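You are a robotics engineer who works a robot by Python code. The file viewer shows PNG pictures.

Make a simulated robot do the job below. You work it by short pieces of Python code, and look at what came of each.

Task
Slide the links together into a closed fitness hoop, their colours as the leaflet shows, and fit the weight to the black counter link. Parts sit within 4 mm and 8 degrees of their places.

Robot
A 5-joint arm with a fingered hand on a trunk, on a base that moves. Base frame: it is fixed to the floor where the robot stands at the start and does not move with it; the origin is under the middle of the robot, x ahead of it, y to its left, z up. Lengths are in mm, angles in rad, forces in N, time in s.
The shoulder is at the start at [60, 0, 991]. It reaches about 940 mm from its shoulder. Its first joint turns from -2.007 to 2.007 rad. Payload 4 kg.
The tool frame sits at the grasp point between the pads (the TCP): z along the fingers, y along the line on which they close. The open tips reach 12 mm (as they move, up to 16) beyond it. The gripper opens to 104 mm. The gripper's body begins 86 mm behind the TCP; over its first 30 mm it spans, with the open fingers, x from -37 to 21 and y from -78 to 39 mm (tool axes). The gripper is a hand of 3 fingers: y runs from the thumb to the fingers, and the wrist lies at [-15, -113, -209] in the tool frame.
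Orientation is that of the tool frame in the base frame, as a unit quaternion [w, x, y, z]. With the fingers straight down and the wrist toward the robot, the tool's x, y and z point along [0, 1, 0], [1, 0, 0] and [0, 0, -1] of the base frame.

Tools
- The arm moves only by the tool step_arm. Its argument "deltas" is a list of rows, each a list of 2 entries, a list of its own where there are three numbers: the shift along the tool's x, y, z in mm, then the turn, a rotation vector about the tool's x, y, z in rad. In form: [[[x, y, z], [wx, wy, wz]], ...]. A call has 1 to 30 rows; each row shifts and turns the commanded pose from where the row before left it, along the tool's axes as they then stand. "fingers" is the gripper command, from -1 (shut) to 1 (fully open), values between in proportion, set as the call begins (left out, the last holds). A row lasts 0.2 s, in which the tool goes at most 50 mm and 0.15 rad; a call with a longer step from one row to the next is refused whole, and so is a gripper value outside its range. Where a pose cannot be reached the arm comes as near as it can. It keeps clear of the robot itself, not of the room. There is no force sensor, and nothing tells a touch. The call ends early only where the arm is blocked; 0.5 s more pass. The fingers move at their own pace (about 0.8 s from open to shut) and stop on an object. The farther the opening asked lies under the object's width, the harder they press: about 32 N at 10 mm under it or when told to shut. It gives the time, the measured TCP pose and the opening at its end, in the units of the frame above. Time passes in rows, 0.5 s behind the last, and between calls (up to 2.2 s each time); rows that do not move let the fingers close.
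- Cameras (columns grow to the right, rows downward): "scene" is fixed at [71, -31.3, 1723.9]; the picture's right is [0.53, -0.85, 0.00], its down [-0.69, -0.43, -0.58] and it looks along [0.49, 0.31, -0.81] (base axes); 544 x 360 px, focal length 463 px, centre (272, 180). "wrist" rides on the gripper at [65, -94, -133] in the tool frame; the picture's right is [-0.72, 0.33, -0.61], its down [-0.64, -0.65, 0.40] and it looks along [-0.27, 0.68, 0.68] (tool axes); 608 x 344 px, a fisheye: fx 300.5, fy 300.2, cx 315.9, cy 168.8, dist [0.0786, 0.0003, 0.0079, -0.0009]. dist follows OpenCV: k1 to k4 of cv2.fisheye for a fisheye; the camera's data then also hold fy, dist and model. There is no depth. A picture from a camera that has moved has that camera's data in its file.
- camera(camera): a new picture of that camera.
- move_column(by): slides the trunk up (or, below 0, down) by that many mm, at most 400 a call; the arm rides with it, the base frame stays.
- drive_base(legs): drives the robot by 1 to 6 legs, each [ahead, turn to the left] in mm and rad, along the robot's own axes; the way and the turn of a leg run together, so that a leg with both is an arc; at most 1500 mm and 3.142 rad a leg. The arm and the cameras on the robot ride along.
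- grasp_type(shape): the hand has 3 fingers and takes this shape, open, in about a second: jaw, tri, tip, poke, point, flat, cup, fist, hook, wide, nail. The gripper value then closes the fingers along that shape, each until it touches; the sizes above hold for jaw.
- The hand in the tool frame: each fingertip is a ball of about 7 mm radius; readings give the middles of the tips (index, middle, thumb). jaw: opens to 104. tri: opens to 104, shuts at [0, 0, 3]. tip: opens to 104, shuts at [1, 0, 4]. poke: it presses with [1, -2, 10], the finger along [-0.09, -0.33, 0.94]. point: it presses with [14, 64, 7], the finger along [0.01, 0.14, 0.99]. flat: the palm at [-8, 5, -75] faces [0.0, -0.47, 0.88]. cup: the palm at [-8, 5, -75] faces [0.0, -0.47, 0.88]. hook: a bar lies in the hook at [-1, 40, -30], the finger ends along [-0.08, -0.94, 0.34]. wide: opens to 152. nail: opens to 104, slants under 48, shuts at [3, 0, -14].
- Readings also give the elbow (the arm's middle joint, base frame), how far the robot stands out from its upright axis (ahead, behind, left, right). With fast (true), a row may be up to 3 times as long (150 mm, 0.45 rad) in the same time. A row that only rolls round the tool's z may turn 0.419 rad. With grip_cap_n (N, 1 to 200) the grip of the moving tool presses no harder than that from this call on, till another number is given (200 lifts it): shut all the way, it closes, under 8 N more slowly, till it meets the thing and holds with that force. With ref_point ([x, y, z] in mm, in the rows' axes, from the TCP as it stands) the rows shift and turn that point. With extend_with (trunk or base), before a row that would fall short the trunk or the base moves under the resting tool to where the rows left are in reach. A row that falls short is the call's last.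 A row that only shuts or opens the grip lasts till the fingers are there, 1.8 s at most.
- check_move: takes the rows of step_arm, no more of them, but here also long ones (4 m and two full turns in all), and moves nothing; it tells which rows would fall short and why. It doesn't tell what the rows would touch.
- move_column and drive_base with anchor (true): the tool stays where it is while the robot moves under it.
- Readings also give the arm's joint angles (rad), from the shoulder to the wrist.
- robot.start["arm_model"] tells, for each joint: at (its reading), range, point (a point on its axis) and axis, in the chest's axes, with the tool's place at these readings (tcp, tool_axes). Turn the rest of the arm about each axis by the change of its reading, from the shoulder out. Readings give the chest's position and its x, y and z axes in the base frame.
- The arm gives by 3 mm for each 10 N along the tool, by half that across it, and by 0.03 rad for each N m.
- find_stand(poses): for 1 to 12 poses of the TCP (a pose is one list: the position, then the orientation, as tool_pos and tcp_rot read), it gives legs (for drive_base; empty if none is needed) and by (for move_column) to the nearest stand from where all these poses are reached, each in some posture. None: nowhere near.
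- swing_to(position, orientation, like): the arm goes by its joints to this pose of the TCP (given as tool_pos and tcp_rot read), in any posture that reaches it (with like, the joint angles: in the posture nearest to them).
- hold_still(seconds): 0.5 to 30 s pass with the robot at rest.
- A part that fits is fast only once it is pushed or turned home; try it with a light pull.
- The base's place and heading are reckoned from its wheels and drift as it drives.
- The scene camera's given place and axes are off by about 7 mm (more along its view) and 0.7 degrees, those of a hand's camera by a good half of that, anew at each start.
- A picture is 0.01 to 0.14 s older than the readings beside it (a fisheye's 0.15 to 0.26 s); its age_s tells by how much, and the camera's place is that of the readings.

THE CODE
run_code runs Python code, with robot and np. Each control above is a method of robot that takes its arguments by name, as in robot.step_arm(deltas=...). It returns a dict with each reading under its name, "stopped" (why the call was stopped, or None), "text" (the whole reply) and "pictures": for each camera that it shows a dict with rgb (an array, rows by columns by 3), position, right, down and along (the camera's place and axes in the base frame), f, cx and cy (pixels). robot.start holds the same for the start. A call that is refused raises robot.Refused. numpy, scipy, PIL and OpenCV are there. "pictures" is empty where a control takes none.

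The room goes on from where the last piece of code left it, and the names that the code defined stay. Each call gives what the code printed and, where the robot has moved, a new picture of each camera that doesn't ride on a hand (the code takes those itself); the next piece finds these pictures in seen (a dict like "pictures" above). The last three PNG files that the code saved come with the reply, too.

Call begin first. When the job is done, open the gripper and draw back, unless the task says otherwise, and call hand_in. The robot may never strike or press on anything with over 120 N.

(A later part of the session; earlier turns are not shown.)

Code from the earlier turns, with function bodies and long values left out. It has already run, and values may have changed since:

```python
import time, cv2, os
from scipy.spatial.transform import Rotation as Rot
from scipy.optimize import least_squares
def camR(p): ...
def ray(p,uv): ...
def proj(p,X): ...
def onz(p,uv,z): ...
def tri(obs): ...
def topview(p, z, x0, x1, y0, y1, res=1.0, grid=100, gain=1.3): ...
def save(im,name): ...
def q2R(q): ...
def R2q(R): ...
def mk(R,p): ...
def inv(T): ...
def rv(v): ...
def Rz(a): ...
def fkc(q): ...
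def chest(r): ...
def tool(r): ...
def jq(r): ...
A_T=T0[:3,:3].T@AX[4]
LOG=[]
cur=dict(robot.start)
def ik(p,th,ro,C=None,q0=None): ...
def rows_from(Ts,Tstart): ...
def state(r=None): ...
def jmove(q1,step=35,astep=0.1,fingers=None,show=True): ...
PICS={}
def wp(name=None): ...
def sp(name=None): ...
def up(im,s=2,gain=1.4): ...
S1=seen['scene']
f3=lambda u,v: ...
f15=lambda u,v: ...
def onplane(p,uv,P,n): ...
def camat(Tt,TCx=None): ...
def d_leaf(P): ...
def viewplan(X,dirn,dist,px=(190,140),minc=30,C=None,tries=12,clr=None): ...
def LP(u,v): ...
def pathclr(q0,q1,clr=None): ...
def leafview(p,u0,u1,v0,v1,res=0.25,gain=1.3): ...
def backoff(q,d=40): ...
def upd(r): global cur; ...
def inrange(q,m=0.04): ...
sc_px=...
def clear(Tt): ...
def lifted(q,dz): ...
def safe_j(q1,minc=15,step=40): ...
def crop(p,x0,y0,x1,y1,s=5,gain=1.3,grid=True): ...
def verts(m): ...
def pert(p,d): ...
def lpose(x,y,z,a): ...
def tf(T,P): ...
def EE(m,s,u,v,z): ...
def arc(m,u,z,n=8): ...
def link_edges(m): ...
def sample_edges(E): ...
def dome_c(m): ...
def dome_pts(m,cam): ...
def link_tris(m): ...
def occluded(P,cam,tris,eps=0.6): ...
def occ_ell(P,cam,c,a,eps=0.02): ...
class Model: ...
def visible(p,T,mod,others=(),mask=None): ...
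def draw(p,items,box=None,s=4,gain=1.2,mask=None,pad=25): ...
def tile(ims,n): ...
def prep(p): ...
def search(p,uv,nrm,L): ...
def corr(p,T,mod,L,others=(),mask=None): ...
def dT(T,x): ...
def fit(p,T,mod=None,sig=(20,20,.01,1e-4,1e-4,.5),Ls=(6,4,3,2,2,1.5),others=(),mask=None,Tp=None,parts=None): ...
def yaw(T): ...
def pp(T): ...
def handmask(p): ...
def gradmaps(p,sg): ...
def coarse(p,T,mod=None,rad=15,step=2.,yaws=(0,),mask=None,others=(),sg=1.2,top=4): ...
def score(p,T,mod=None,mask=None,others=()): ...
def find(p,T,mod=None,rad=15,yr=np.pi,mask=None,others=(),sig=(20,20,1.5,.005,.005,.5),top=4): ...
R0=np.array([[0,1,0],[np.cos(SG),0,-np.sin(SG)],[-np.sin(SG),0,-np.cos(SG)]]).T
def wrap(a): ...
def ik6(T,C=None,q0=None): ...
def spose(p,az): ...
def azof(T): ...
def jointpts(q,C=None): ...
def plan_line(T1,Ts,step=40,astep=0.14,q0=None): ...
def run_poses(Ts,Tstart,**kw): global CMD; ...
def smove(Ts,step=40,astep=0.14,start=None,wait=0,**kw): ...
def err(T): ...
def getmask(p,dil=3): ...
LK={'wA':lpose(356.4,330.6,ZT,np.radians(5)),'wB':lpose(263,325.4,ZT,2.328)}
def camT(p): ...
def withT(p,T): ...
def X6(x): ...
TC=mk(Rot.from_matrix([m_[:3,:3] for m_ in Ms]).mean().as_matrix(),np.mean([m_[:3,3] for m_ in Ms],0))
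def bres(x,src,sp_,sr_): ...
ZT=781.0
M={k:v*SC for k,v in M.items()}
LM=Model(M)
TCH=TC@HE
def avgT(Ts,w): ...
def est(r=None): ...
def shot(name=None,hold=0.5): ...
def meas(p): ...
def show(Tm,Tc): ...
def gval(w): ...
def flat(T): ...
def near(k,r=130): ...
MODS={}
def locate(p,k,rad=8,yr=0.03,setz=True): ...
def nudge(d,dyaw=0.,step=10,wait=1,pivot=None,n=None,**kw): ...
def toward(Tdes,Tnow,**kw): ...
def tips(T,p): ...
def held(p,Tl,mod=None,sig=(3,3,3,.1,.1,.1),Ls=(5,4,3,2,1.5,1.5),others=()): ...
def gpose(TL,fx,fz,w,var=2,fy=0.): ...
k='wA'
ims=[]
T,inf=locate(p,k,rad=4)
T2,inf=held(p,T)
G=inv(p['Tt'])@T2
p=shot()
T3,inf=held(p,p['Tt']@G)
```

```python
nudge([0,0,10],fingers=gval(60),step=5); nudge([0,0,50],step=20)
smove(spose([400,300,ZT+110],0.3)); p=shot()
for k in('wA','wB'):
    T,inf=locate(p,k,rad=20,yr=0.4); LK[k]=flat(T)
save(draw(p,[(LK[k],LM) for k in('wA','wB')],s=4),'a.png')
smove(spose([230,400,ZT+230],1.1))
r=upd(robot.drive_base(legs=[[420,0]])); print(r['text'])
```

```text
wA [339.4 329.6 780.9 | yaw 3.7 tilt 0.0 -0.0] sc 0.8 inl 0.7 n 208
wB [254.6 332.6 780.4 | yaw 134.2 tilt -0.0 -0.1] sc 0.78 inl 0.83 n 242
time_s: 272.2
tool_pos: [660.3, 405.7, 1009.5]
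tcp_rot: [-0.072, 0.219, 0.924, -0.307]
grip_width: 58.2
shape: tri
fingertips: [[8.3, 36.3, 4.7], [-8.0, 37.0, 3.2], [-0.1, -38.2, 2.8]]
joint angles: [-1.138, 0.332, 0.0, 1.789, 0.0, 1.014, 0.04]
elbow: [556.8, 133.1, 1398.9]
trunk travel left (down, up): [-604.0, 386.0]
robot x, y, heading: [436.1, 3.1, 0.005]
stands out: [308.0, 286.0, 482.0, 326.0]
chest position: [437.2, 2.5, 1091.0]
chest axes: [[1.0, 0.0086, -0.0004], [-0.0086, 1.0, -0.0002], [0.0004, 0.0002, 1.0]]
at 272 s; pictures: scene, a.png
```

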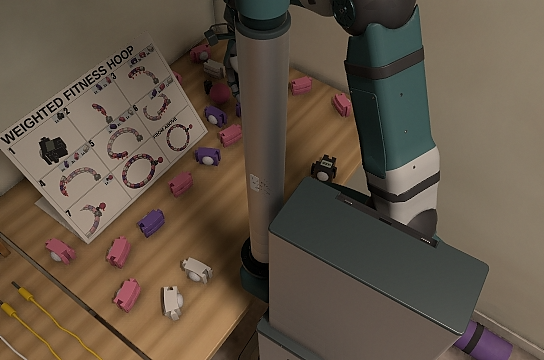

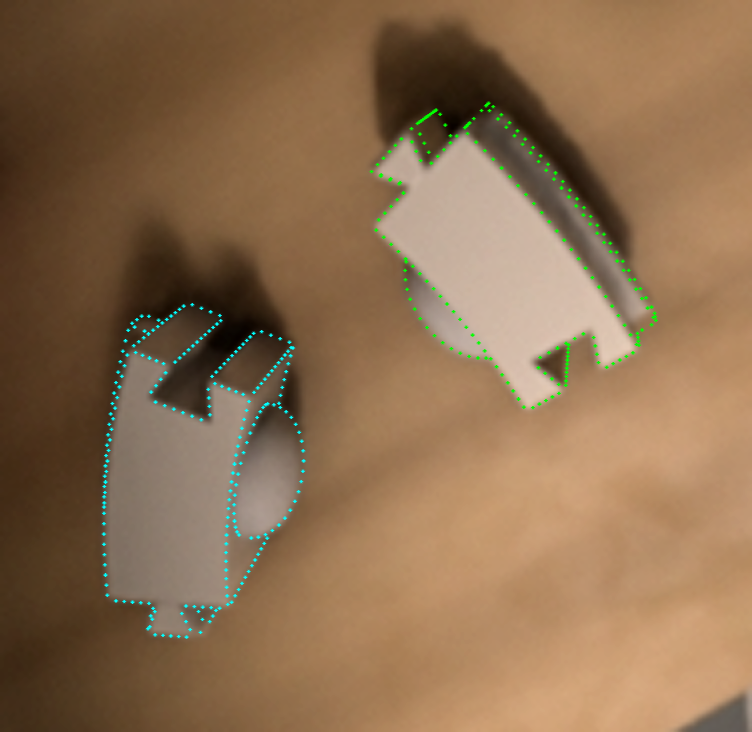

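```python
print('mast',onz(seen['scene'],[(262,275)],995)-cur['chest position'], onz(seen['scene'],[(243,288)],920)-cur['chest position'])
WOFF=np.eye(4); EP=[]   # readings since the last base/trunk move
def tool_raw(r): return mk(q2R(r['tcp_rot']),r['tool_pos'])
def tool(r): return WOFF@tool_raw(r)
CH=None
def fit_chest():
    global CH
    r=EP[-1]; cp=np.array(r['chest position']); h=r['robot x, y, heading']; ax=r['chest axes'][0]
    U={tuple(e['tool_pos']):e for e in EP[-150:]}; U=list(U.values())
    F=np.array([fkc(jq(e)) for e in U]); Tt=np.array([tool_raw(e) for e in U]); dz=np.array([e['chest position'][2]-cp[2] for e in U]); dz=np.where(np.abs(dz)>2,dz,0)
    def res(x):
        R=Rz(x[3]); a=(F[:,:3,3]@R.T+x[:3]+dz[:,None]*[0,0,1]-Tt[:,:3,3])/1.0
        b=Rot.from_matrix(R@F[:,:3,:3]@Tt[:,:3,:3].transpose(0,2,1)).as_rotvec()[:,2]/0.004
        return np.r_[a.ravel(),b,(x[:3]-cp)/0.9,wrap(x[3]-h[2])/0.005,wrap(x[3]-np.arctan2(ax[1],ax[0]))/0.006]
    x=least_squares(res,np.r_[cp,h[2]],loss='soft_l1').x; CH=lpose(*x)
def chest(r=None): return WOFF@CH
def upd(r,moved=False):
    global cur,EP
    if 'tool_pos' in r:
        cur=r; e={k:v for k,v in r.items() if k not in('pictures','text')}; LOG.append(e)
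        if moved: EP=[]
        EP.append(e); fit_chest()
    if r.get('stopped'): print('STOPPED:',r['stopped'])
    for l in r['text'].split('\n'):
        if 'out of reach' in l or 'block' in l or 'short' in l or 'bump' in l: print('!!',l); r['stopped']=r['stopped'] or l
    return r
def shot(name=None,hold=0.5):
    if hold: upd(robot.hold_still(seconds=hold))
    p=wp(); Tt=avgT([tool(cur),chest(cur)@fkc(jq(cur)),WOFF@camT(p)@inv(TC)],[.3,.4,.3])
    c=withT(p,Tt@TCH); c['Tt']=Tt; c['mask']=getmask(p)
    if name: PICS[name]=c
    return c
upd(cur,True); print(pp(CH))
r=upd(robot.drive_base(legs=[[0,1.1],[60,0]]),True); print(r['text'],pp(CH))
```

```text
mast [[-99.909 153.219 -96.   ]] [[-112.447  188.082 -171.   ]]
[436.9 2.4 1090.5 | yaw 0.5 tilt 0.0 0.0]
time_s: 276.2
tool_pos: [210.8, 442.0, 1011.5]
tcp_rot: [0.097, -0.291, 0.903, -0.299]
grip_width: 58.2
shape: tri
fingertips: [[8.3, 36.3, 4.7], [-8.0, 37.0, 3.2], [-0.1, -38.2, 2.8]]
joint angles: [-1.138, 0.332, 0.0, 1.789, 0.0, 1.016, 0.04]
elbow: [399.9, 222.9, 1402.4]
trunk travel left (down, up): [-604.0, 386.0]
robot x, y, heading: [464.6, 52.9, 1.099]
stands out: [309.0, 286.0, 483.0, 326.0]
chest position: [463.1, 56.7, 1090.7]
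chest axes: [[0.4575, 0.8892, -0.0005], [-0.8892, 0.4575, -0.0002], [0.0001, 0.0006, 1.0]] [463.4 56.7 1091.2 | yaw 62.8 tilt 0.0 0.0]
at 276 s; pictures: scene
```

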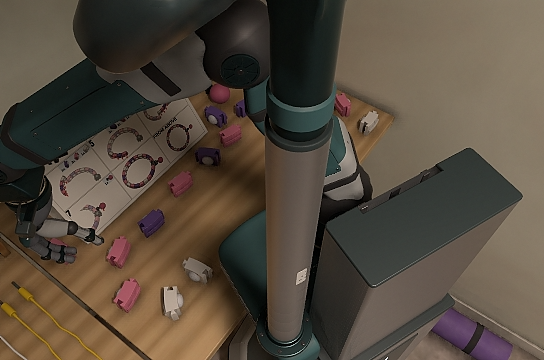

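```python
def inview(p,T,m=25):
    u=proj(p,tf(T,[0,0,20]))[0]; h,w=p['rgb'].shape[:2]
    return m<u[0]<w-m and m<u[1]<h-m and not p['mask'][int(u[1]),int(u[0])] and np.linalg.norm(T[:3,3]-p['position'])<480
def reloc(ps,keys=None,rad=20,yr=0.03,verbose=True):
    global WOFF
    A=[];B=[];Y=[];Z=[]
    for p in ps:
        for k in (keys or list(LK)):
            if not inview(p,LK[k]): continue
            T,inf=find(p,LK[k],MODS.get(k,LM),rad=rad,yr=yr,mask=p['mask'],sig=(20,20,1.0,.003,.003,.5),top=2)
            if verbose: print('  ',k,(T[:3,3]-LK[k][:3,3]).round(1),'%.1f'%np.degrees(wrap(yaw(T)-yaw(LK[k]))),inf['sc'])
            if inf['sc']>0.55: A.append(T[:2,3]); B.append(LK[k][:2,3]); Y.append(wrap(yaw(LK[k])-yaw(T)))
    if not A: raise Exception('no landmarks')
    A,B,Y=np.array(A),np.array(B),np.array(Y); c=A.mean(0)
    def res(x): return np.r_[((A-c)@Rz(x[2])[:2,:2].T+c+x[:2]-B).ravel()/1.0,(x[2]-Y)/0.012,x[2]/0.02]
    s=least_squares(res,np.r_[np.median(B-A,0),0],loss='cauchy',f_scale=1.5); x=s.x
    D=mk(Rz(x[2]),np.r_[c+x[:2]-Rz(x[2])[:2,:2]@c,0]); WOFF=D@WOFF
    for p in ps: p.update(withT(p,D@camT(p))); p['Tt']=D@p['Tt']
    print('reloc n=%d shift'%len(A),x[:2].round(1),'rot %.2f'%np.degrees(x[2]),'res %.1f'%np.sqrt(np.mean(s.fun[:2*len(A)]**2)))
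    return D
smove(spose([340,380,ZT+150],1.3),fingers=gval(50)); p1=shot()
smove(spose([420,400,ZT+150],0.9)); p2=shot()
reloc([p1,p2]); SV=[p1,p2]
for P,az in [([560,440,ZT+140],0.5),([720,440,ZT+140],0.3),([800,300,ZT+120],0.0),([850,250,ZT+120],-1.5),([860,420,ZT+130],-1.2),([830,560,ZT+150],-0.4),([840,580,ZT+170],-1.2)]:
    smove(spose(P,az)); SV.append(shot())
save(tile([up(p['rgb'],1,1.3) for p in SV],3),'a.png')
```

```text
wA [5.9 1.8 0.2] -0.1 0.75
   wB [ 6.4  2.2 -0.1] -0.0 0.68
   pC [7.2 1.6 1.3] -0.5 0.78
   pB [ 6.8  1.6 -0.3] 0.0 0.83
   vA [ 6.8  1.3 -0. ] -0.3 0.72
   wA [5.7 2.1 0.2] -0.1 0.75
   wB [ 5.9  2.4 -0.4] 0.2 0.81
   pC [ 6.3  2.3 -0.5] -0.1 0.83
   pB [7.2 1.9 0.7] 0.5 0.79
   vA [6.5 1.4 0.6] 0.2 0.8
reloc n=10 shift [-6.5 -1.8] rot 0.16 res 0.3
at 296 s; pictures: scene, a.png
```

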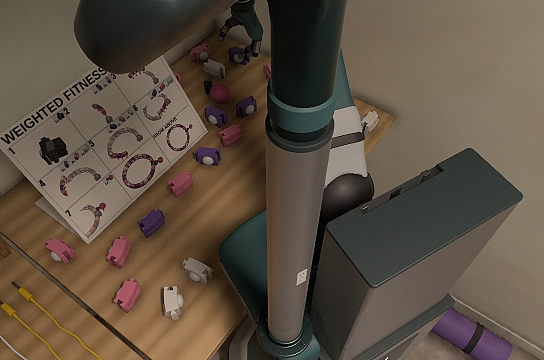

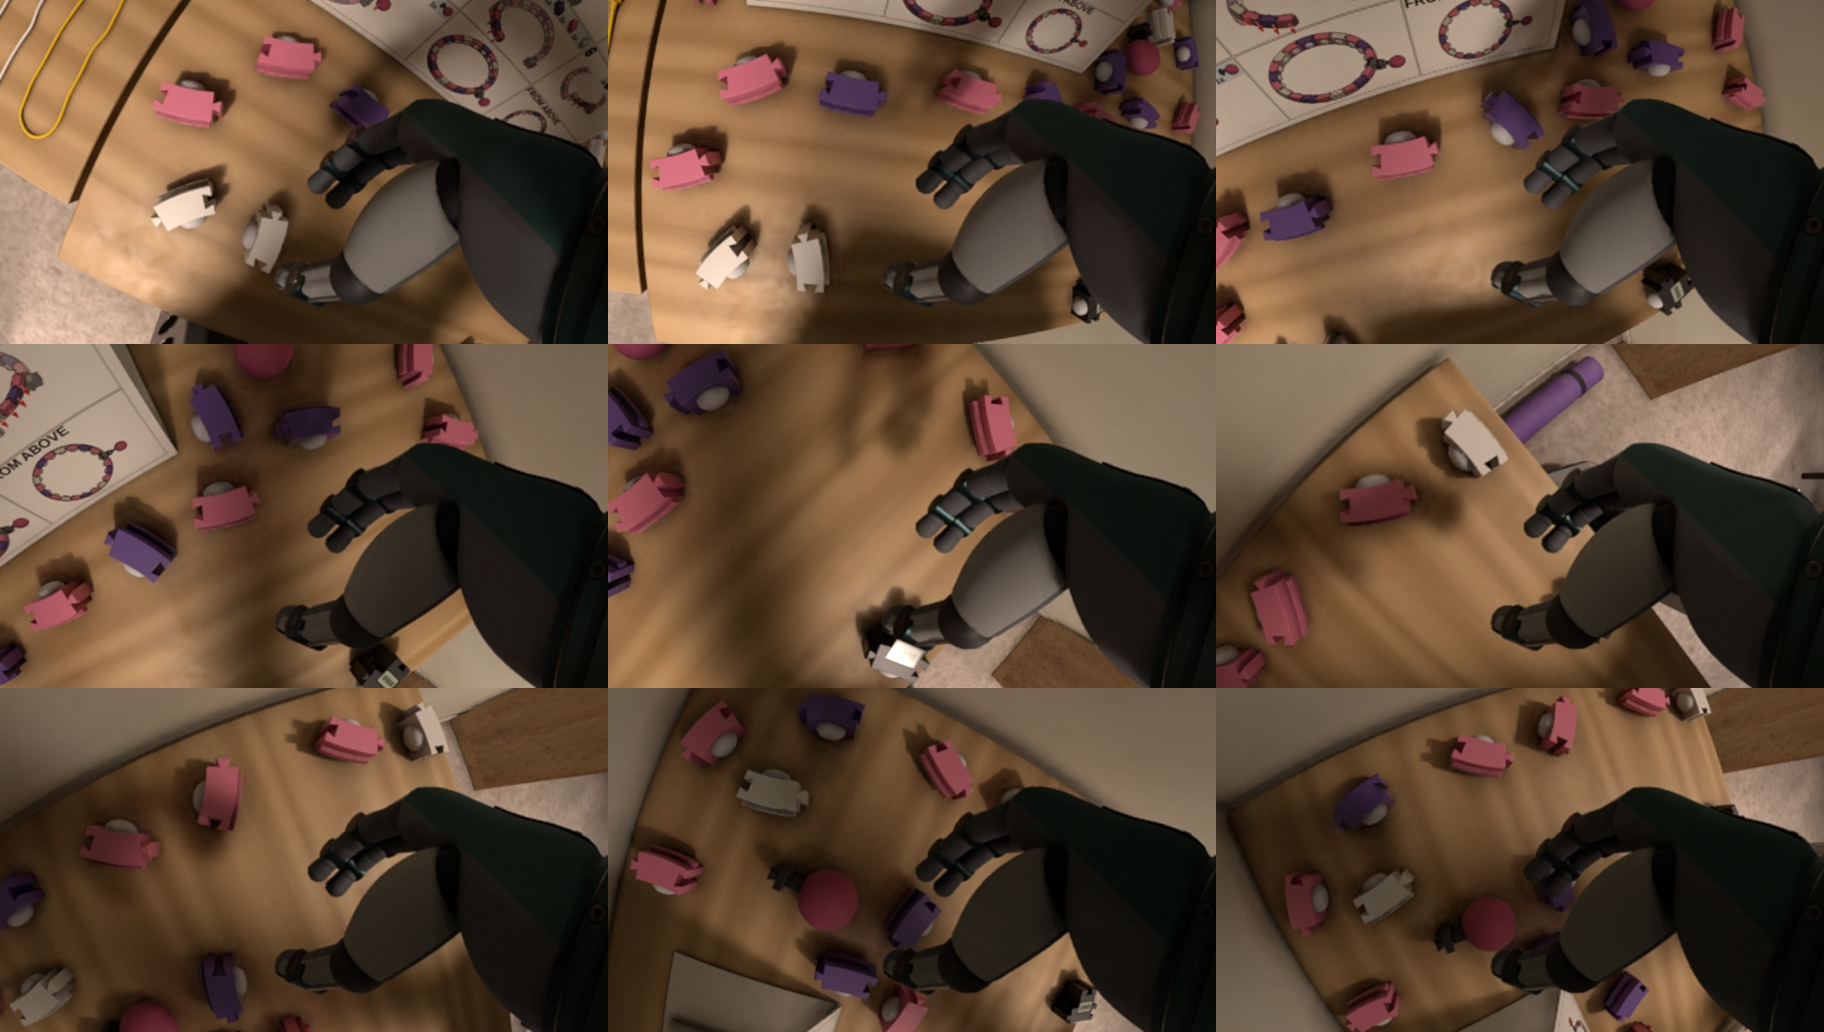

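```python
ims=[]
for k in sc_px:
    if k in LK or k in('K','W'): continue
    xy=onz(S1,[f3(*sc_px[k])],ZT+22)[0,:2]+[-4,-2]; T0_=lpose(*xy,ZT,0)
    if k=='pJ': T0_=lpose(775,752,ZT,0)
    c=[p for p in SV if inview(p,T0_,30)]; c.sort(key=lambda p:np.linalg.norm(p['position']-T0_[:3,3]))
    res_=[(find(p,T0_,rad=22,mask=p['mask'],sig=(20,20,1,.003,.003,.5)),p) for p in c[:2]]
    res_.sort(key=lambda x:-x[0][1]['sc'])
    print(k,xy.round(),[(pp(r[0][0]),r[0][1]['sc']) for r in res_])
    if res_:
        (T,inf),p=res_[0]; LK[k]=flat(T); im=draw(p,[(T,LM)],s=3,gain=1.6,pad=12); cv2.putText(im,k,(3,15),0,.6,(255,255,255)); ims.append(im)
save(tile(ims,5),'a.png')
KP=[]
smove(spose([800,420,ZT+170],-0.5))
for P,az in [([760,220,ZT+100],0.3),([745,260,ZT+100],1.6),([720,190,ZT+100],-0.9)]:
    smove(spose(P,az)); KP.append(shot())
save(tile([crop(p,150,100,350,300,3,2.2) for p in KP],3),'b.png')
```

```text
pA [215. 613.] []
pD [499. 503.] [('[496.6 505.7 781.7 | yaw -101.1 tilt -0.0 -0.0]', 0.84), ('[495.8 506.2 780.9 | yaw -101.4 tilt 0.0 -0.0]', 0.63)]
vB [602. 497.] [('[604.7 499.7 780.2 | yaw 25.1 tilt 0.0 -0.0]', 0.9), ('[604.9 500.1 780.3 | yaw 24.6 tilt 0.0 -0.0]', 0.79)]
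pE [689. 489.] [('[689.9 494.0 781.6 | yaw -109.0 tilt -0.0 0.0]', 0.84), ('[689.0 494.2 781.0 | yaw -108.5 tilt 0.1 0.0]', 0.66)]
vC [726. 563.] [('[727.3 566.7 780.8 | yaw -3.6 tilt 0.0 0.0]', 0.77), ('[726.6 566.4 781.6 | yaw -3.9 tilt -0.0 0.0]', 0.77)]
vD [799. 512.] [('[802.3 518.9 780.0 | yaw 69.0 tilt 0.0 -0.0]', 0.74), ('[803.7 518.5 779.9 | yaw 69.0 tilt 0.0 0.0]', 0.69)]
wC [881. 679.] [('[879.2 687.5 781.1 | yaw -175.4 tilt -0.0 -0.0]', 0.76), ('[879.0 686.5 782.5 | yaw -176.0 tilt 0.0 -0.0]', 0.72)]
pF [913. 756.] [('[917.4 762.8 781.6 | yaw 64.4 tilt 0.1 -0.0]', 0.79), ('[917.2 763.7 780.9 | yaw 64.4 tilt 0.1 -0.0]', 0.73)]
vE [969. 652.] [('[972.0 657.3 780.0 | yaw 8.0 tilt 0.0 -0.0]', 0.77), ('[971.6 657.5 780.6 | yaw 7.9 tilt 0.0 0.0]', 0.77)]
pG [957. 525.] [('[960.7 532.3 781.0 | yaw 141.9 tilt -0.0 0.0]', 0.84), ('[960.9 532.4 781.0 | yaw 142.1 tilt -0.0 0.0]', 0.75)]
pH [955. 427.] [('[953.8 433.1 781.6 | yaw -126.9 tilt 0.0 0.0]', 0.71), ('[954.3 433.0 781.9 | yaw -126.1 tilt 0.0 0.1]', 0.7)]
pI [948. 292.] [('[951.4 298.9 781.4 | yaw 143.3 tilt -0.0 0.0]', 0.87), ('[952.5 298.4 781.1 | yaw 143.4 tilt -0.0 0.1]', 0.73)]
wD [924. 199.] [('[926.6 204.1 780.9 | yaw -93.4 tilt 0.0 0.0]', 0.86), ('[926.6 203.4 780.5 | yaw -93.7 tilt 0.1 -0.0]', 0.74)]
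pJ [785. 751.] [('[779.8 766.4 780.9 | yaw -1.5 tilt 0.0 -0.0]', 0.78)]
Traceback (most recent call last):
  File "code46", line 17, in <module>
    smove(spose(P,az)); KP.append(shot())
    ~~~~~^^^^^^^^^^^^^
  File "code32", line 29, in smove
    o,qs=plan_line(T,Tp,step,astep,q); allT+=o; Tp=o[-1]; q=qs[-1]
         ~~~~~~~~~^^^^^^^^^^^^^^^^^^^
  File "code32", line 6, in plan_line
    if ep>0.5 or not inrange(qb,0.015): raise Exception('unreachable %s %s %s'%(qb,ep,ea))
                                        ^^^^^^^^^^^^^^^^^^^^^^^^^^^^^^^^^^^^^^^^^^^^^^^^^^
Exception: unreachable [0.914 0.1   2.623 0.419 1.084] 3.9084357312476905e-08 7.646685932378742e-05
at 303 s; pictures: scene, a.png
```

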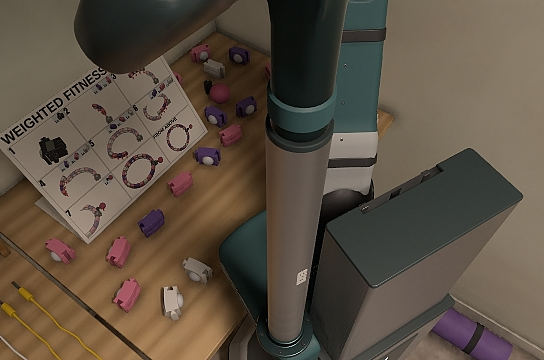

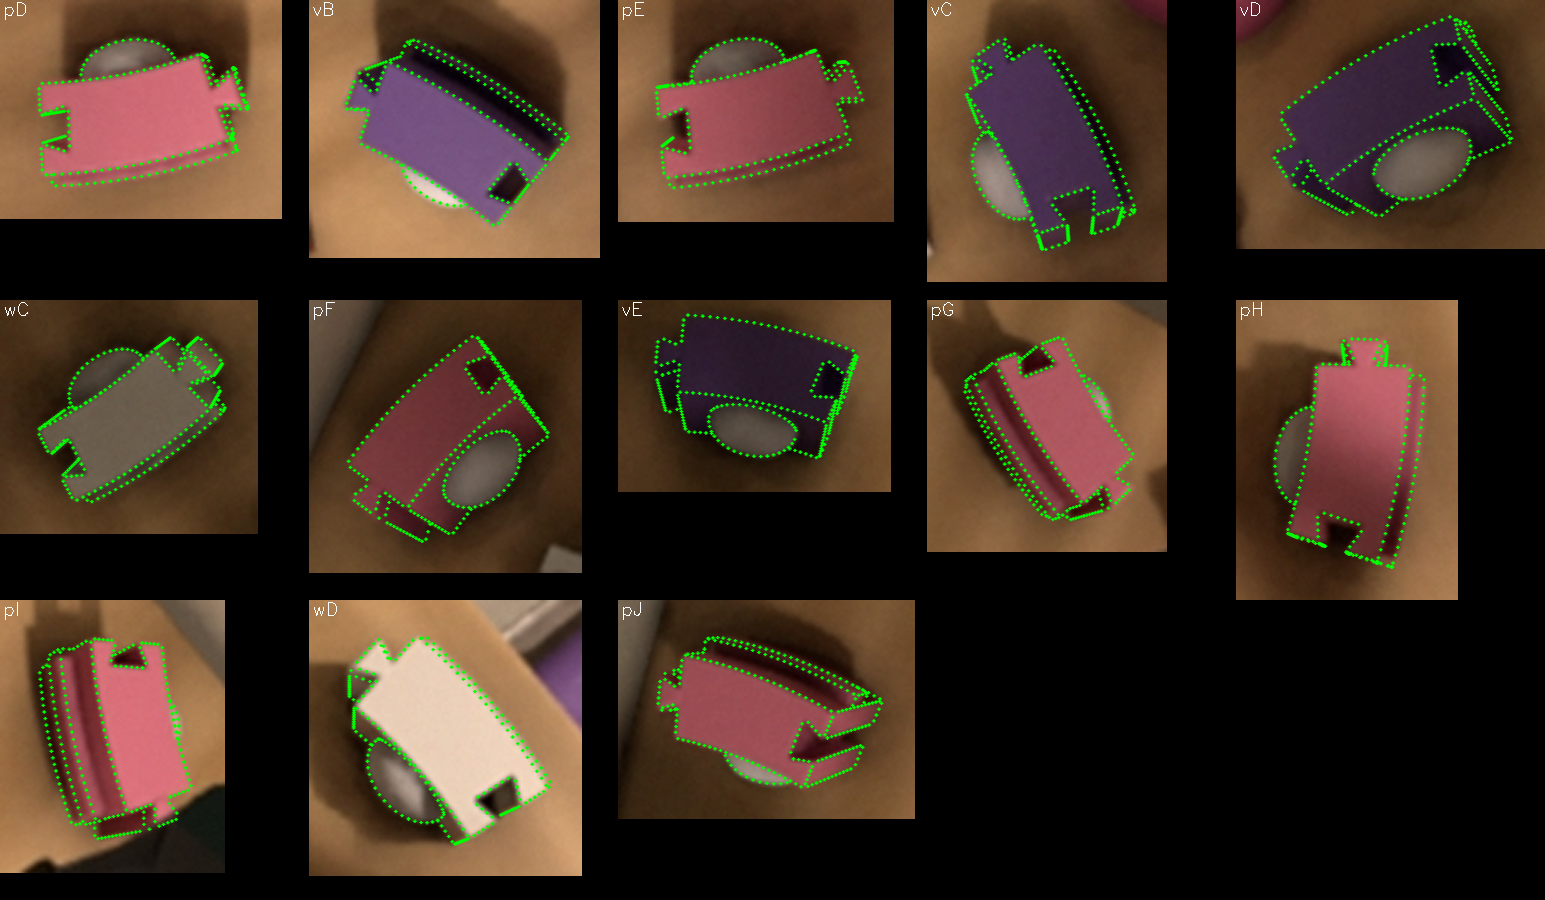

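```python
for P,az in [([790,215,ZT+85],-0.6),([770,270,ZT+85],0.3)]:
    smove(spose(P,az)); KP.append(shot())
XK=np.array([722,228,ZT+20.])
def cropat(p,X,r=60,s=5,gain=2.2):
    u=proj(p,X)[0].astype(int); x0=int(np.clip(u[0]-r,0,608-2*r)); y0=int(np.clip(u[1]-r,0,344-2*r)); print((x0,y0),end=' '); return crop(p,x0,y0,x0+2*r,y0+2*r,s,gain)
save(tile([cropat(p,XK,70,5) for p in KP],2),'b.png')
WP=[]; XW=np.array([803,635,ZT+22.])
smove(spose([800,450,ZT+120],0.3))
for P,az in [([830,600,ZT+105],0.0),([870,660,ZT+105],0.9),([800,590,ZT+105],-1.0)]:
    smove(spose(P,az)); WP.append(shot())
save(tile([cropat(p,XW,75,4,2.5) for p in WP],3),'a.png')
```

```text
(172, 151) (173, 144) (197, 204) (199, 204) (160, 126) (128, 161) (157, 142)
at 319 s; pictures: scene, b.png, a.png
```

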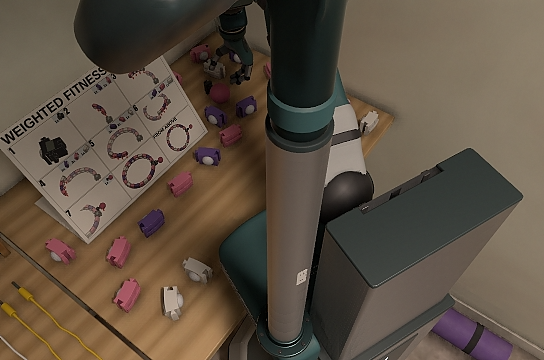

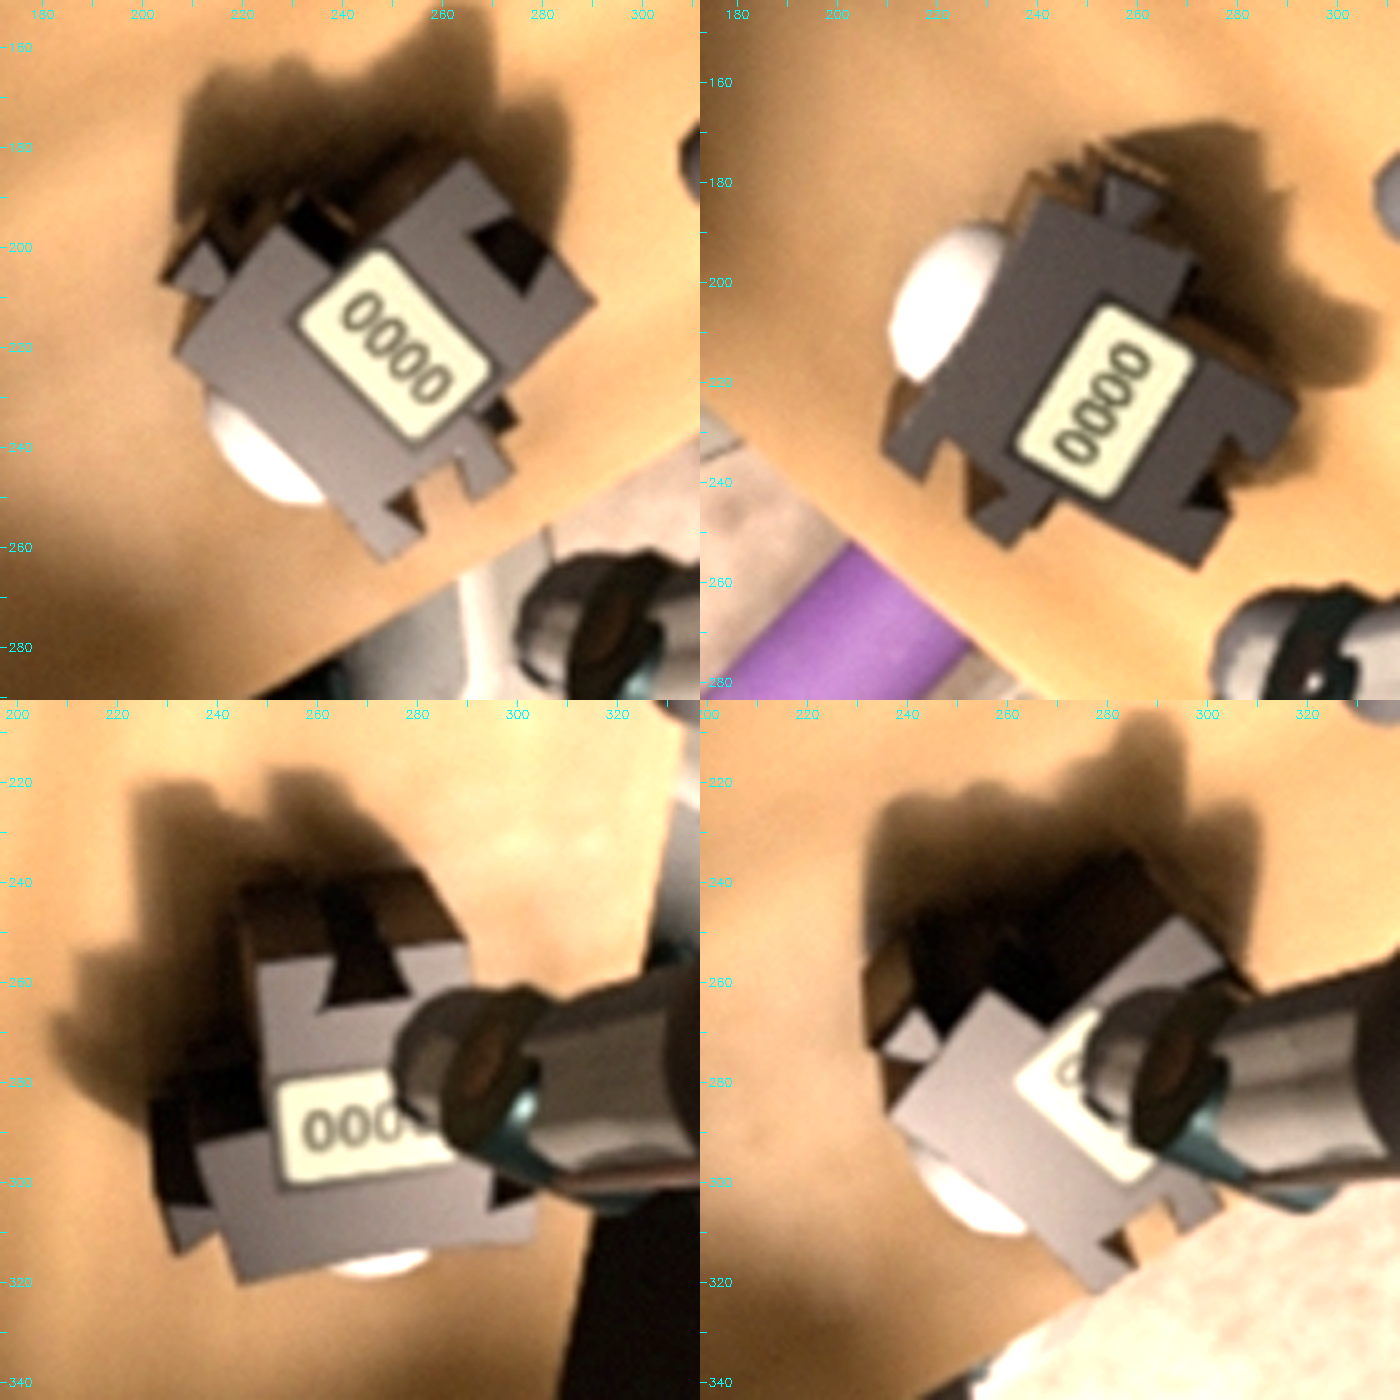

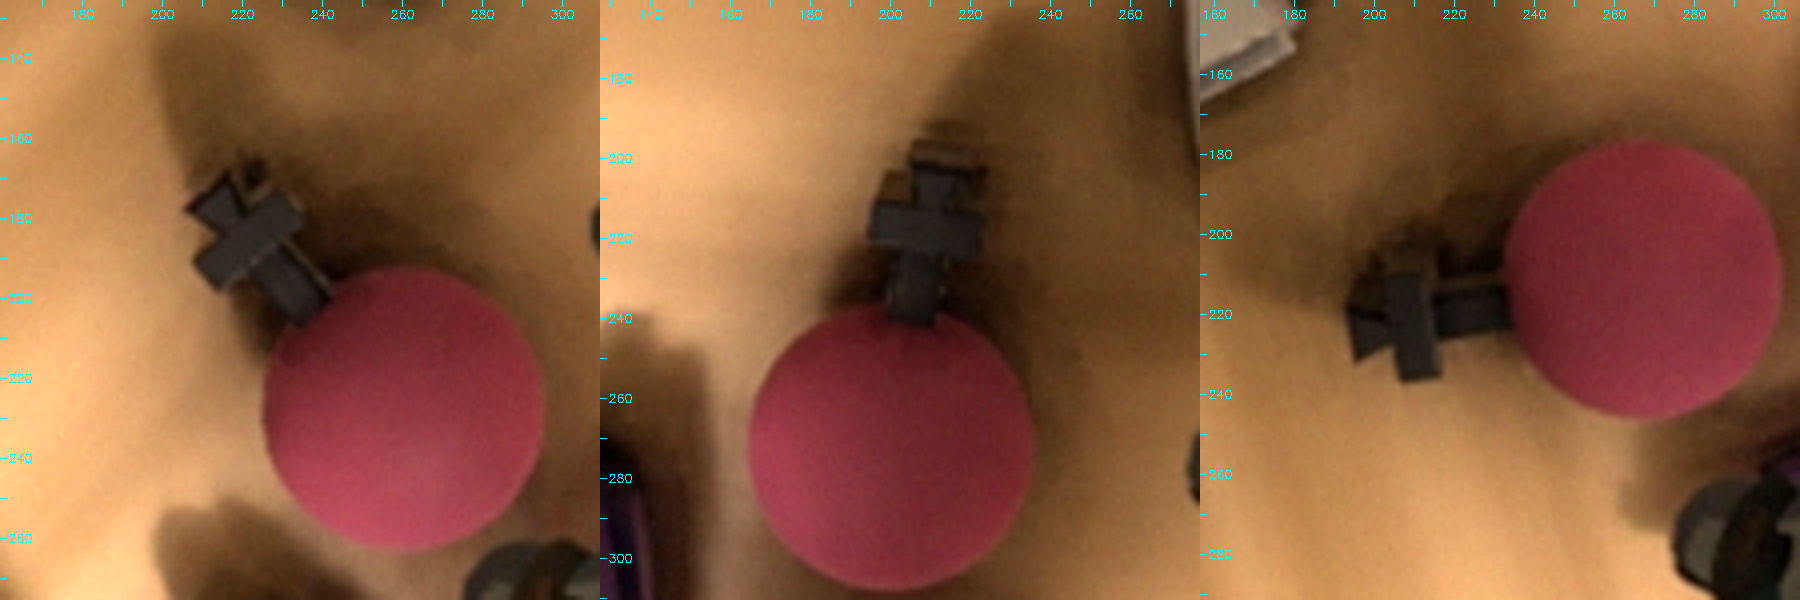

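```python
def cpx(o,s,pts,ox=0,oy=0): return (np.array(pts,float)-[ox,oy]+.5)/s-.5+np.array(o)
H=M['H']
Q=onz(KP[0],cpx((172,151),5,[(280,224),(174,352),(386,562),(514,472)]),ZT+H); V=verts(M); Pm=np.array([V[k] for k in('Tot','Tit','Sit','Sot')])
s=least_squares(lambda x:(tf(lpose(x[0],x[1],ZT,x[2]),Pm)-Q).ravel(),[722,228,0]); TK=lpose(s.x[0],s.x[1],ZT,s.x[2]); print(pp(TK),s.fun.round(1))
print(tf(inv(TK),onz(KP[0],cpx((172,151),5,[(467,158),(598,299),(504,214),(469,237),(526,293),(549,252),(377,248),(497,372),(415,440),(297,321)]),ZT+H)).round(1))
Q=onz(KP[1],cpx((173,144),5,[(1199,253),(1041,197),(881,450),(1009,548)],700),ZT+H)
s=least_squares(lambda x:(tf(lpose(x[0],x[1],ZT,x[2]),Pm)-Q).ravel(),[722,228,0]); TK1=lpose(s.x[0],s.x[1],ZT,s.x[2]); print(pp(TK1),s.fun.round(1))
print(tf(inv(TK1),onz(KP[1],cpx((173,144),5,[(1301,404),(1199,571),(1256,463),(1232,432),(1186,509),(1233,514),(1108,303),(1196,353),(1106,499),(1014,452)],700),ZT+H)).round(1))
# weight: ball centre and plate corners
obs=[(WP[0],cpx((160,126),4,[(403,410)])[0]),(WP[1],cpx((128,161),4,[(890,449)],600)[0]),(WP[2],cpx((157,142),4,[(1642,280)],1200)[0])]
XB,e=tri(obs); print(XB,XB[2]-ZT,e, [np.linalg.norm(o[0]['position']-XB)*np.sin(r/4/300.4) for o,r in zip(obs,(141.5,142.5,139.5))])
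for nm,a,b,c in [('plateL1',(193,256),(872,200),(1402,383)),('plateL2',(220,291),(869,243),(1443,379)),('plateR1',(281,190),(986,211),(1387,275)),('plateR2',(304,220),(981,254),(1428,272)),('tabL',(188,208),(912,167),(1356,362)),('tabR',(230,175),(963,172),(1347,316))]:
    X,e=tri([(WP[0],cpx((160,126),4,[a])[0]),(WP[1],cpx((128,161),4,[b],600)[0]),(WP[2],cpx((157,142),4,[c],1200)[0])]); print(nm,(X-[0,0,ZT]).round(1),np.abs(e).max().round(1))
```

```text
[719.3 227.0 781.0 | yaw 8.8 tilt 0.0 0.0] [ 0.3  1.   0.  -0.5  0.3  0.  -0.6 -0.3  0.   0.8 -0.9  0. ]
[[ 38.   15.4  37.6]
 [ 38.5 -15.1  37.6]
 [ 36.5   5.1  37.6]
 [ 30.2   6.1  37.6]
 [ 30.8  -6.5  37.6]
 [ 37.7  -4.1  37.6]
 [ 18.7  14.3  37.6]
 [ 19.2 -12.7  37.6]
 [  2.7 -11.9  37.6]
 [  2.3  14.3  37.6]]
[719.1 226.9 781.0 | yaw 8.8 tilt 0.0 0.0] [ 0.1 -0.2  0.  -0.7  1.1  0.  -0.2 -0.3  0.   0.7 -0.6  0. ]
[[ 37.9  16.   37.6]
 [ 38.5 -15.7  37.6]
 [ 36.9   4.2  37.6]
 [ 30.7   6.6  37.6]
 [ 31.1  -7.8  37.6]
 [ 38.2  -4.8  37.6]
 [  3.   14.1  37.6]
 [ 18.9  14.5  37.6]
 [ 19.2 -12.6  37.6]
 [  2.9 -13.3  37.6]]
[799.559 606.246 808.76 ] 27.75967336715223 [array([ 0.127, -0.11 ]), array([ 0.337, -0.306]), array([0.387, 0.409])] [np.float64(29.30373173029775), np.float64(30.303160117139406), np.float64(29.091558968658532)]
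plateL1 [798.1 658.7  36. ] 1.0
plateL2 [797.  650.7  38.2] 0.5
plateR1 [818.8 654.6  30.8] 0.9
plateR2 [817.5 646.9  33.2] 1.0
tabL [805.4 665.3  38.3] 0.4
tabR [814.8 663.7  37.7] 0.7
at 319 s; pictures: none, as the robot has not moved
```

```python
print('leaf BR',onz(SV[3],[(176,109)],ZT+1),onz(SV[2],[(1556-1216,48)],ZT+1),onz(SV[1],[(1083-608,73)],ZT+1),'BL',onz(PICS['pm'],[(23.75,185.75)],ZT+1))
print('stand',onz(SV[7],[(674-608,953-688),(838-608,1006-688)],ZT+1))
print('corner',onz(SV[5],[(1449-1216,359-344)],ZT),onz(SV[8],[(1227-1216,808-688)],ZT),onz(SV[0],[(59,256)],ZT))
def prism(poly,z0,z1):
    T=[]; P=np.array(poly,float); n=len(P)
    for i in range(n):
        a,b=P[i],P[(i+1)%n]; T+=[[np.r_[a,z0],np.r_[b,z0],np.r_[b,z1]],[np.r_[a,z0],np.r_[b,z1],np.r_[a,z1]]]
    for i in range(1,n-1): T.append([np.r_[P[0],z1],np.r_[P[i],z1],np.r_[P[i+1],z1]])
    return T
def polyedges(poly,z,w=1,closed=False,per=2.2):
    P=[np.r_[p,z] for p in poly]; n=len(P)
    return [(P[i],P[(i+1)%n],max(2,int(np.linalg.norm(P[i]-P[(i+1)%n])/per)),w,'x') for i in range(n if closed else n-1)]
KX,KY,KB=38.2,15.5,30.5
kp=[(12.4,KY),(KX,KY),(KX,4.2),(KB,6.9),(KB,-6.9),(KX,-4.2),(KX,-KY),(12.4,-KY)]
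E=[e for e in link_edges(M) if not(e[4] in('top','bot','rail') and e[0][0]>5 and abs(e[0][1]+e[1][1])/2<KY)]
E+=polyedges(kp,H)+polyedges(kp,0,.3)+[(np.r_[p,H],np.r_[p,0],10,.6,'x') for p in kp[1:3]+kp[5:7]]
E+=polyedges([(2.7,13.4),(19,13.4),(19,-13.4),(2.7,-13.4)],H+.3,.4,True)
tr=list(link_tris(M))+prism([(12,KY),(KB,KY),(KB,-KY),(12,-KY)],0,H)+prism([(KB,KY),(KX,KY),(KX,4.2),(KB,6.9)],0,H)+prism([(KB,-KY),(KX,-KY),(KX,-4.2),(KB,-6.9)],0,H)
KM=Model(M,E,np.array(tr)); MODS['K']=KM; LK['K']=TK
ims=[]
for p in KP[:3]:
    T,inf=locate(p,'K',rad=4); ims.append(draw(p,[(T,KM)],s=4,gain=2,pad=10))
LK['K']=flat(T); save(tile(ims,3),'a.png')
LK['pA']=lpose(215,613,ZT,0)
```

```text
leaf BR [[678.545 562.572 782.   ]] [[683.993 560.701 782.   ]] [[687.75  564.455 782.   ]] BL [[270.323 589.088 782.   ]]
stand [[687.036 753.942 782.   ]
 [675.426 563.385 782.   ]]
corner [[1005.779  159.674  781.   ]] [[1052.967  810.996  781.   ]] [[144.36  215.669 781.   ]]
K [718.9 226.9 780.9 | yaw 9.1 tilt 0.0 0.1] sc 0.73 inl 0.71 n 340
K [719.0 226.6 781.1 | yaw 8.8 tilt 0.0 -0.1] sc 0.71 inl 0.69 n 351
K [719.2 226.3 781.3 | yaw 9.3 tilt 0.0 -0.0] sc 0.75 inl 0.73 n 241
at 319 s; pictures: a.png
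```

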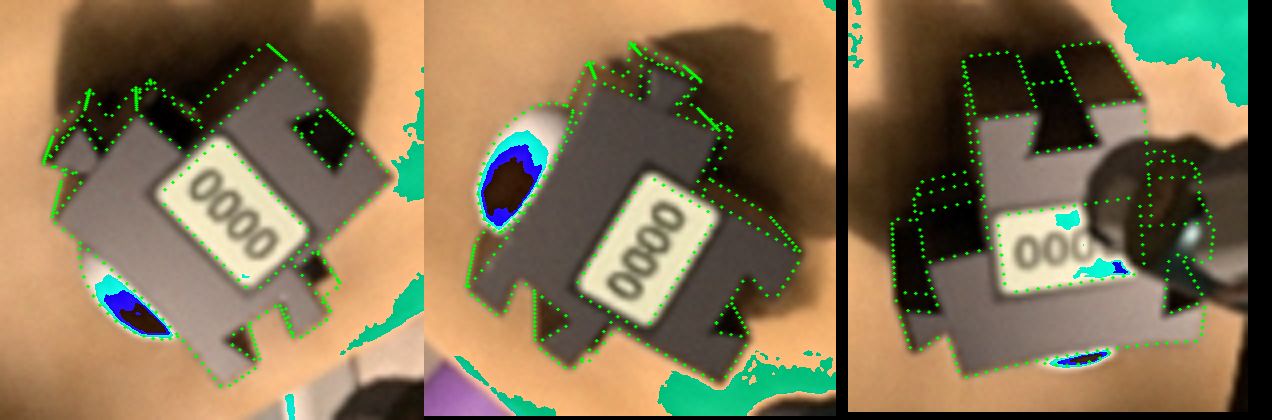

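```python
def up(im,s=2,gain=1.4): return np.clip(cv2.resize(im,None,fx=s,fy=s,interpolation=cv2.INTER_CUBIC).astype(np.float32)*gain,0,255).astype(np.uint8)
TTAB=lpose(1005.8,159.7,ZT,np.radians(-3.72))   # front right corner; table lies at x<0,y>0
L_BL=np.array([270,589,ZT+1]); L_BR=np.array([681,562,ZT+1]); lex=(L_BR-L_BL); LW=np.linalg.norm(lex); lex/=LW
TLEAF=lpose(*L_BL[:2],ZT,np.arctan2(lex[1],lex[0]))
WB=np.array([799.6,606.2,ZT+28.5]); TW=lpose(799.6,606.2,ZT,np.arctan2(664.5-606.2,810.1-799.6))  # x toward the tab
def sdbox(P,lo,hi):
    lo,hi=np.array(lo,float),np.array(hi,float); q=np.abs(P-(lo+hi)/2)-(hi-lo)/2
    return np.linalg.norm(np.maximum(q,0),axis=-1)+np.minimum(q.max(-1),0)
def sdlink(P,k=None):
    d=np.minimum(sdbox(P,[-15,-28,0],[13,28,H]),sdbox(P,[-9,20,0],[4,34,H])); d=np.minimum(d,sdbox(P,[0,-28,16.5],[17.6,28,25.4]))
    d=np.minimum(d,(np.linalg.norm((P-[-14.5,0,18.7])/[9.5,14.6,14.5],axis=-1)-1)*9.5)
    if k=='K': d=np.minimum(d,sdbox(P,[0,-KY,0],[KX,KY,H]))
    return d
def sdweight(P): return np.minimum(np.linalg.norm(P-[0,0,28.5],axis=-1)-29.5,sdbox(P,[0,-11,0],[60,11,H]))
def sdroom(P):
    Q=tf(inv(TTAB),P); d=np.minimum(-Q[:,0]+3,655-Q[:,1])
    Q=tf(inv(TLEAF),P); front=-(Q[:,1]*np.cos(0.48)-Q[:,2]*np.sin(0.48)); side=np.maximum(-Q[:,0],Q[:,0]-LW); top=Q[:,2]-272; back=Q[:,1]-(195-Q[:,2]*0.2)
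    A=np.stack([front,side,top,back],1); dl=np.linalg.norm(np.maximum(A,0),axis=1)+np.minimum(A.max(1),0)
    return np.minimum(np.minimum(d,dl),sdbox(P,[-900,640,ZT],[175,900,ZT+450]))
def hand_spheres(w):
    y=w/2+7.5; S=[]; k=np.clip((104-w)/68,0,1)
    def seg(a,b,ra,rb,n):
        for f in np.linspace(0,1,n): S.append(np.r_[np.array(a)*(1-f)+np.array(b)*f,ra*(1-f)+rb*f])
    for x in(8.7,-8.7):
        tip=np.array([x,y,4.2]); dip=tip+[0,5+8.2*k,-15+5.4*k]; pip=tip+[0,7+16.6*k,-42+5*k]; mcp=[x,29,-77]
        seg(tip,dip,7.5,8.3,3); seg(dip,pip,8.3,9.5,4); seg(pip,mcp,9.5,14,4)
    tip=np.array([0,-y,3]); ip=tip+[0,-6,-21]; mc=[0,-40-(w-36)/4,-51]
    seg(tip,ip,7.7,10,4); seg(ip,mc,10,12.5,4); seg(mc,[0,-25,-90],14,24,3)
    S+=[[-3,15,-95,26],[-5,-10,-115,32],[-10,-45,-140,38],[-15,-80,-170,45],[-15,-113,-209,58],[65,-94,-133,28],[40,-100,-160,25]]
    return np.array(S,float)
def link_spheres():
    return np.array([[x,y,z,9.] for x in(-6,8) for y in(-19,0,20) for z in(9,28)]+[[-15,0,18.7,9.5],[-3,28,9,7],[-3,28,28,7]])
def clearance(Tt,w,skip=(),G=None,table=False,detail=False):
    S=hand_spheres(w); P=tf(Tt,S[:,:3]); r=S[:,3]; nh=len(P)
    if G is not None:
        L=link_spheres(); P=np.vstack([P,tf(Tt@G,L[:,:3])]); r=np.r_[r,L[:,3]]
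    out={'room':(sdroom(P)-r).min()}
    if table: out['table']=(P[:,2]-r-ZT).min()
    lo=P[:,2]-r<ZT+110
    if lo.any():
        for k,T in LK.items():
            if k in skip or np.linalg.norm(T[:2,3]-Tt[:2,3])>260: continue
            out[k]=(sdlink(tf(inv(T),P[lo]),k)-r[lo]).min()
        if 'W' not in skip: out['W']=(sdweight(tf(inv(TW),P[lo]))-r[lo]).min()
    k=min(out,key=out.get)
    return (out[k],k) if detail else out[k]
VAZ={1:0,2:np.pi,3:-np.pi/2,4:np.pi/2}
def Rsig(sg): return np.array([[0,1,0],[np.cos(sg),0,-np.sin(sg)],[-np.sin(sg),0,-np.cos(sg)]]).T
def gtool(var,sg,tau,w,back=0.,upz=0.):
    """tool pose in the link frame; back: fingertips drawn off the contact, horizontally"""
    Ra=Rz(VAZ[var]); R=Ra@rv([tau,0,0])@Rsig(sg)
    zf=max(11.,9.3+8.7*abs(np.sin(tau)))
    if var==2: d=(18.7-zf)/np.cos(tau); out=29.6
    elif var==1: d=(18.7-zf)/np.cos(tau); out=23.5
    else: zf=max(zf,19-35*np.tan(sg)); d=(18.7-zf)/np.cos(tau); out=33.5 if var==3 else 39
    F=np.array([0 if var<3 else -2.5,0,18.7+upz])+Ra@(np.array([out+back,0,0])+rv([tau,0,0])@np.array([0,0,-d]))
    return mk(R,F-R@np.array([0,w/2+7.5,4.2]))
WR=np.array([-15.1,-113.5,-209.2])
def offplane(T,C=None):
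    C=chest() if C is None else C; sh=tf(C,[60,0,0])[0]; w=tf(T,WR)[0]-sh; u=w[:2]/np.linalg.norm(w[:2]); a=T[:3,:3]@A_T
    return np.arcsin(u[0]*a[1]-u[1]*a[0])
def solve_tau(TL,var,sg,tmax=0.36,C=None):
    ts=np.linspace(-tmax,tmax,37); f=np.array([offplane(TL@gtool(var,sg,t,40),C) for t in ts])
    i=np.where(f[:-1]*f[1:]<=0)[0]
    if len(i): i=i[np.abs(ts[i]).argmin()]; return ts[i]-f[i]*(ts[i+1]-ts[i])/(f[i+1]-f[i]),0.
    i=np.abs(f).argmin(); return ts[i],abs(f[i])
def ikref(Td,ref=(0,0,0),C=None,q0=None):
    """nearest pose the five joints can take: ref point and heading exact, tilt gives way"""
    C=chest() if C is None else C
    q=ik6(Td,C,q0)[0]; ref=np.array(ref,float); Pd=tf(Td,ref)[0]
    def res(q):
        F=C@fkc(q); e=Rot.from_matrix(F[:3,:3]@Td[:3,:3].T).as_rotvec(); return np.r_[tf(F,ref)[0]-Pd,e*[10,10,150]]
    s=least_squares(res,q,method='lm'); q=s.x; q[4]=wrap(q[4])
    if abs(q[4])>2.95:
        ro=np.sign(q[4])*2.95
        s=least_squares(lambda x:res(np.r_[x,ro])*[1,1,1,1,1,.1],q[:4],method='lm'); q=np.r_[s.x,ro]
    F=C@fkc(q); e=Rot.from_matrix(F[:3,:3]@Td[:3,:3].T).as_rotvec()
    ok=np.linalg.norm(tf(F,ref)[0]-Pd)<0.3 and inrange(q,0.03) and q[2]>0.3
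    return F,q,np.degrees(np.linalg.norm(e)),ok
WG={1:41,2:39.5,3:58,4:58}   # opening at contact
def options(k,TL=None,vars_=(2,1,3,4),C=None):
    TL=LK[k] if TL is None else TL; out=[]
    for var in vars_:
        for sg in ((24,15,27) if var<3 else (16,8)):
            sg=np.radians(sg); tau,off=solve_tau(TL,var,sg,C=C)
            if off>np.radians(2.5): continue
            w=WG[var]+9
            F,q,e,ok=ikref(TL@gtool(var,sg,tau,w,3),(0,w/2,4),C)
            if not ok or e>3: continue
            c,who=min(clearance(mk(F[:3,:3],F[:3,3]+[0,0,dz]),w,(k,),detail=True) for dz in(0,12,25,50))
            out.append(dict(var=var,sg=sg,tau=tau,e=e,c=c,who=who,q=q))
    return out
def ostr(o): return 'V%d s%.0f t%.0f e%.1f c%.0f(%s) ro%.1f'%(o['var'],np.degrees(o['sg']),np.degrees(o['tau']),o['e'],o['c'],o['who'],o['q'][4])
for k in LK: print(k,pp(LK[k]),' | '.join(ostr(o) for o in options(k) if o['c']>-3 and round(np.degrees(o['sg'])) in(24,16)))
```

```text
wA [339.4 329.6 781.0 | yaw 3.7 tilt 0.0 0.0] V3 s16 t18 e0.7 c35(wB) ro-2.4
wB [254.6 332.6 781.0 | yaw 134.2 tilt 0.0 0.0] V1 s24 t-0 e0.0 c12(pC) ro-0.0
pC [214.8 417.6 781.0 | yaw -76.9 tilt 0.0 0.0] V2 s24 t6 e0.0 c29(pB) ro0.4 | V1 s24 t8 e0.0 c12(wB) ro-2.6
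pB [278.7 501.5 781.0 | yaw -69.7 tilt 0.0 0.0] V2 s24 t1 e0.0 c21(pA) ro0.1 | V1 s24 t2 e0.6 c33(pC) ro-3.0
vA [373.8 492.6 781.0 | yaw -98.3 tilt 0.0 0.0] V2 s24 t5 e0.0 c28(room) ro0.4 | V1 s24 t7 e0.0 c51(pB) ro-2.6
pD [496.6 505.7 781.0 | yaw -101.1 tilt 0.0 0.0] V2 s24 t2 e0.0 c9(room) ro0.1 | V1 s24 t3 e0.0 c42(room) ro-2.9
vB [604.7 499.7 781.0 | yaw 25.1 tilt 0.0 0.0] V2 s24 t19 e0.0 c4(pD) ro-2.2 | V3 s16 t-21 e1.0 c8(room) ro2.3 | V4 s16 t-18 e0.3 c17(room) ro-0.7
pE [689.9 494.0 781.0 | yaw -109.0 tilt 0.0 0.0] 
vC [727.3 566.7 781.0 | yaw -3.6 tilt 0.0 0.0] V3 s16 t-10 e0.2 c-1(pE) ro2.7 | V4 s16 t-9 e0.1 c5(room) ro-0.4
vD [802.3 518.9 781.0 | yaw 69.0 tilt 0.0 0.0] V2 s24 t-4 e0.0 c29(W) ro2.8
wC [879.2 687.5 781.0 | yaw -175.4 tilt 0.0 0.0] V2 s24 t15 e0.0 c-3(vE) ro0.9 | V3 s16 t-17 e0.2 c7(pF) ro-0.7
pF [917.4 762.8 781.0 | yaw 64.4 tilt 0.0 0.0] 
vE [972.0 657.3 781.0 | yaw 8.0 tilt 0.0 0.0] 
pG [960.7 532.3 781.0 | yaw 141.9 tilt 0.0 0.0] V3 s16 t-4 e0.0 c20(room) ro-0.2
pH [953.8 433.1 781.0 | yaw -126.9 tilt 0.0 0.0] V2 s24 t-4 e0.0 c15(pG) ro-0.3
pI [951.4 298.9 781.0 | yaw 143.3 tilt 0.0 0.0] V2 s24 t19 e0.0 c-0(room) ro1.0 | V3 s16 t-13 e0.2 c18(room) ro-0.6
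wD [926.6 204.1 781.0 | yaw -93.4 tilt 0.0 0.0] V4 s16 t5 e0.1 c7(room) ro0.2
pJ [779.8 766.4 781.0 | yaw -1.5 tilt 0.0 0.0] 
K [719.2 226.3 781.0 | yaw 9.3 tilt 0.0 0.0] V2 s24 t6 e0.0 c104(wD) ro-2.7
pA [215.0 613.0 781.0 | yaw 0.0 tilt 0.0 0.0] V2 s24 t-21 e0.9 c9(room) ro-1.1 | V4 s16 t10 e0.1 c8(room) ro0.5
at 319 s; pictures: none, as the robot has not moved
```

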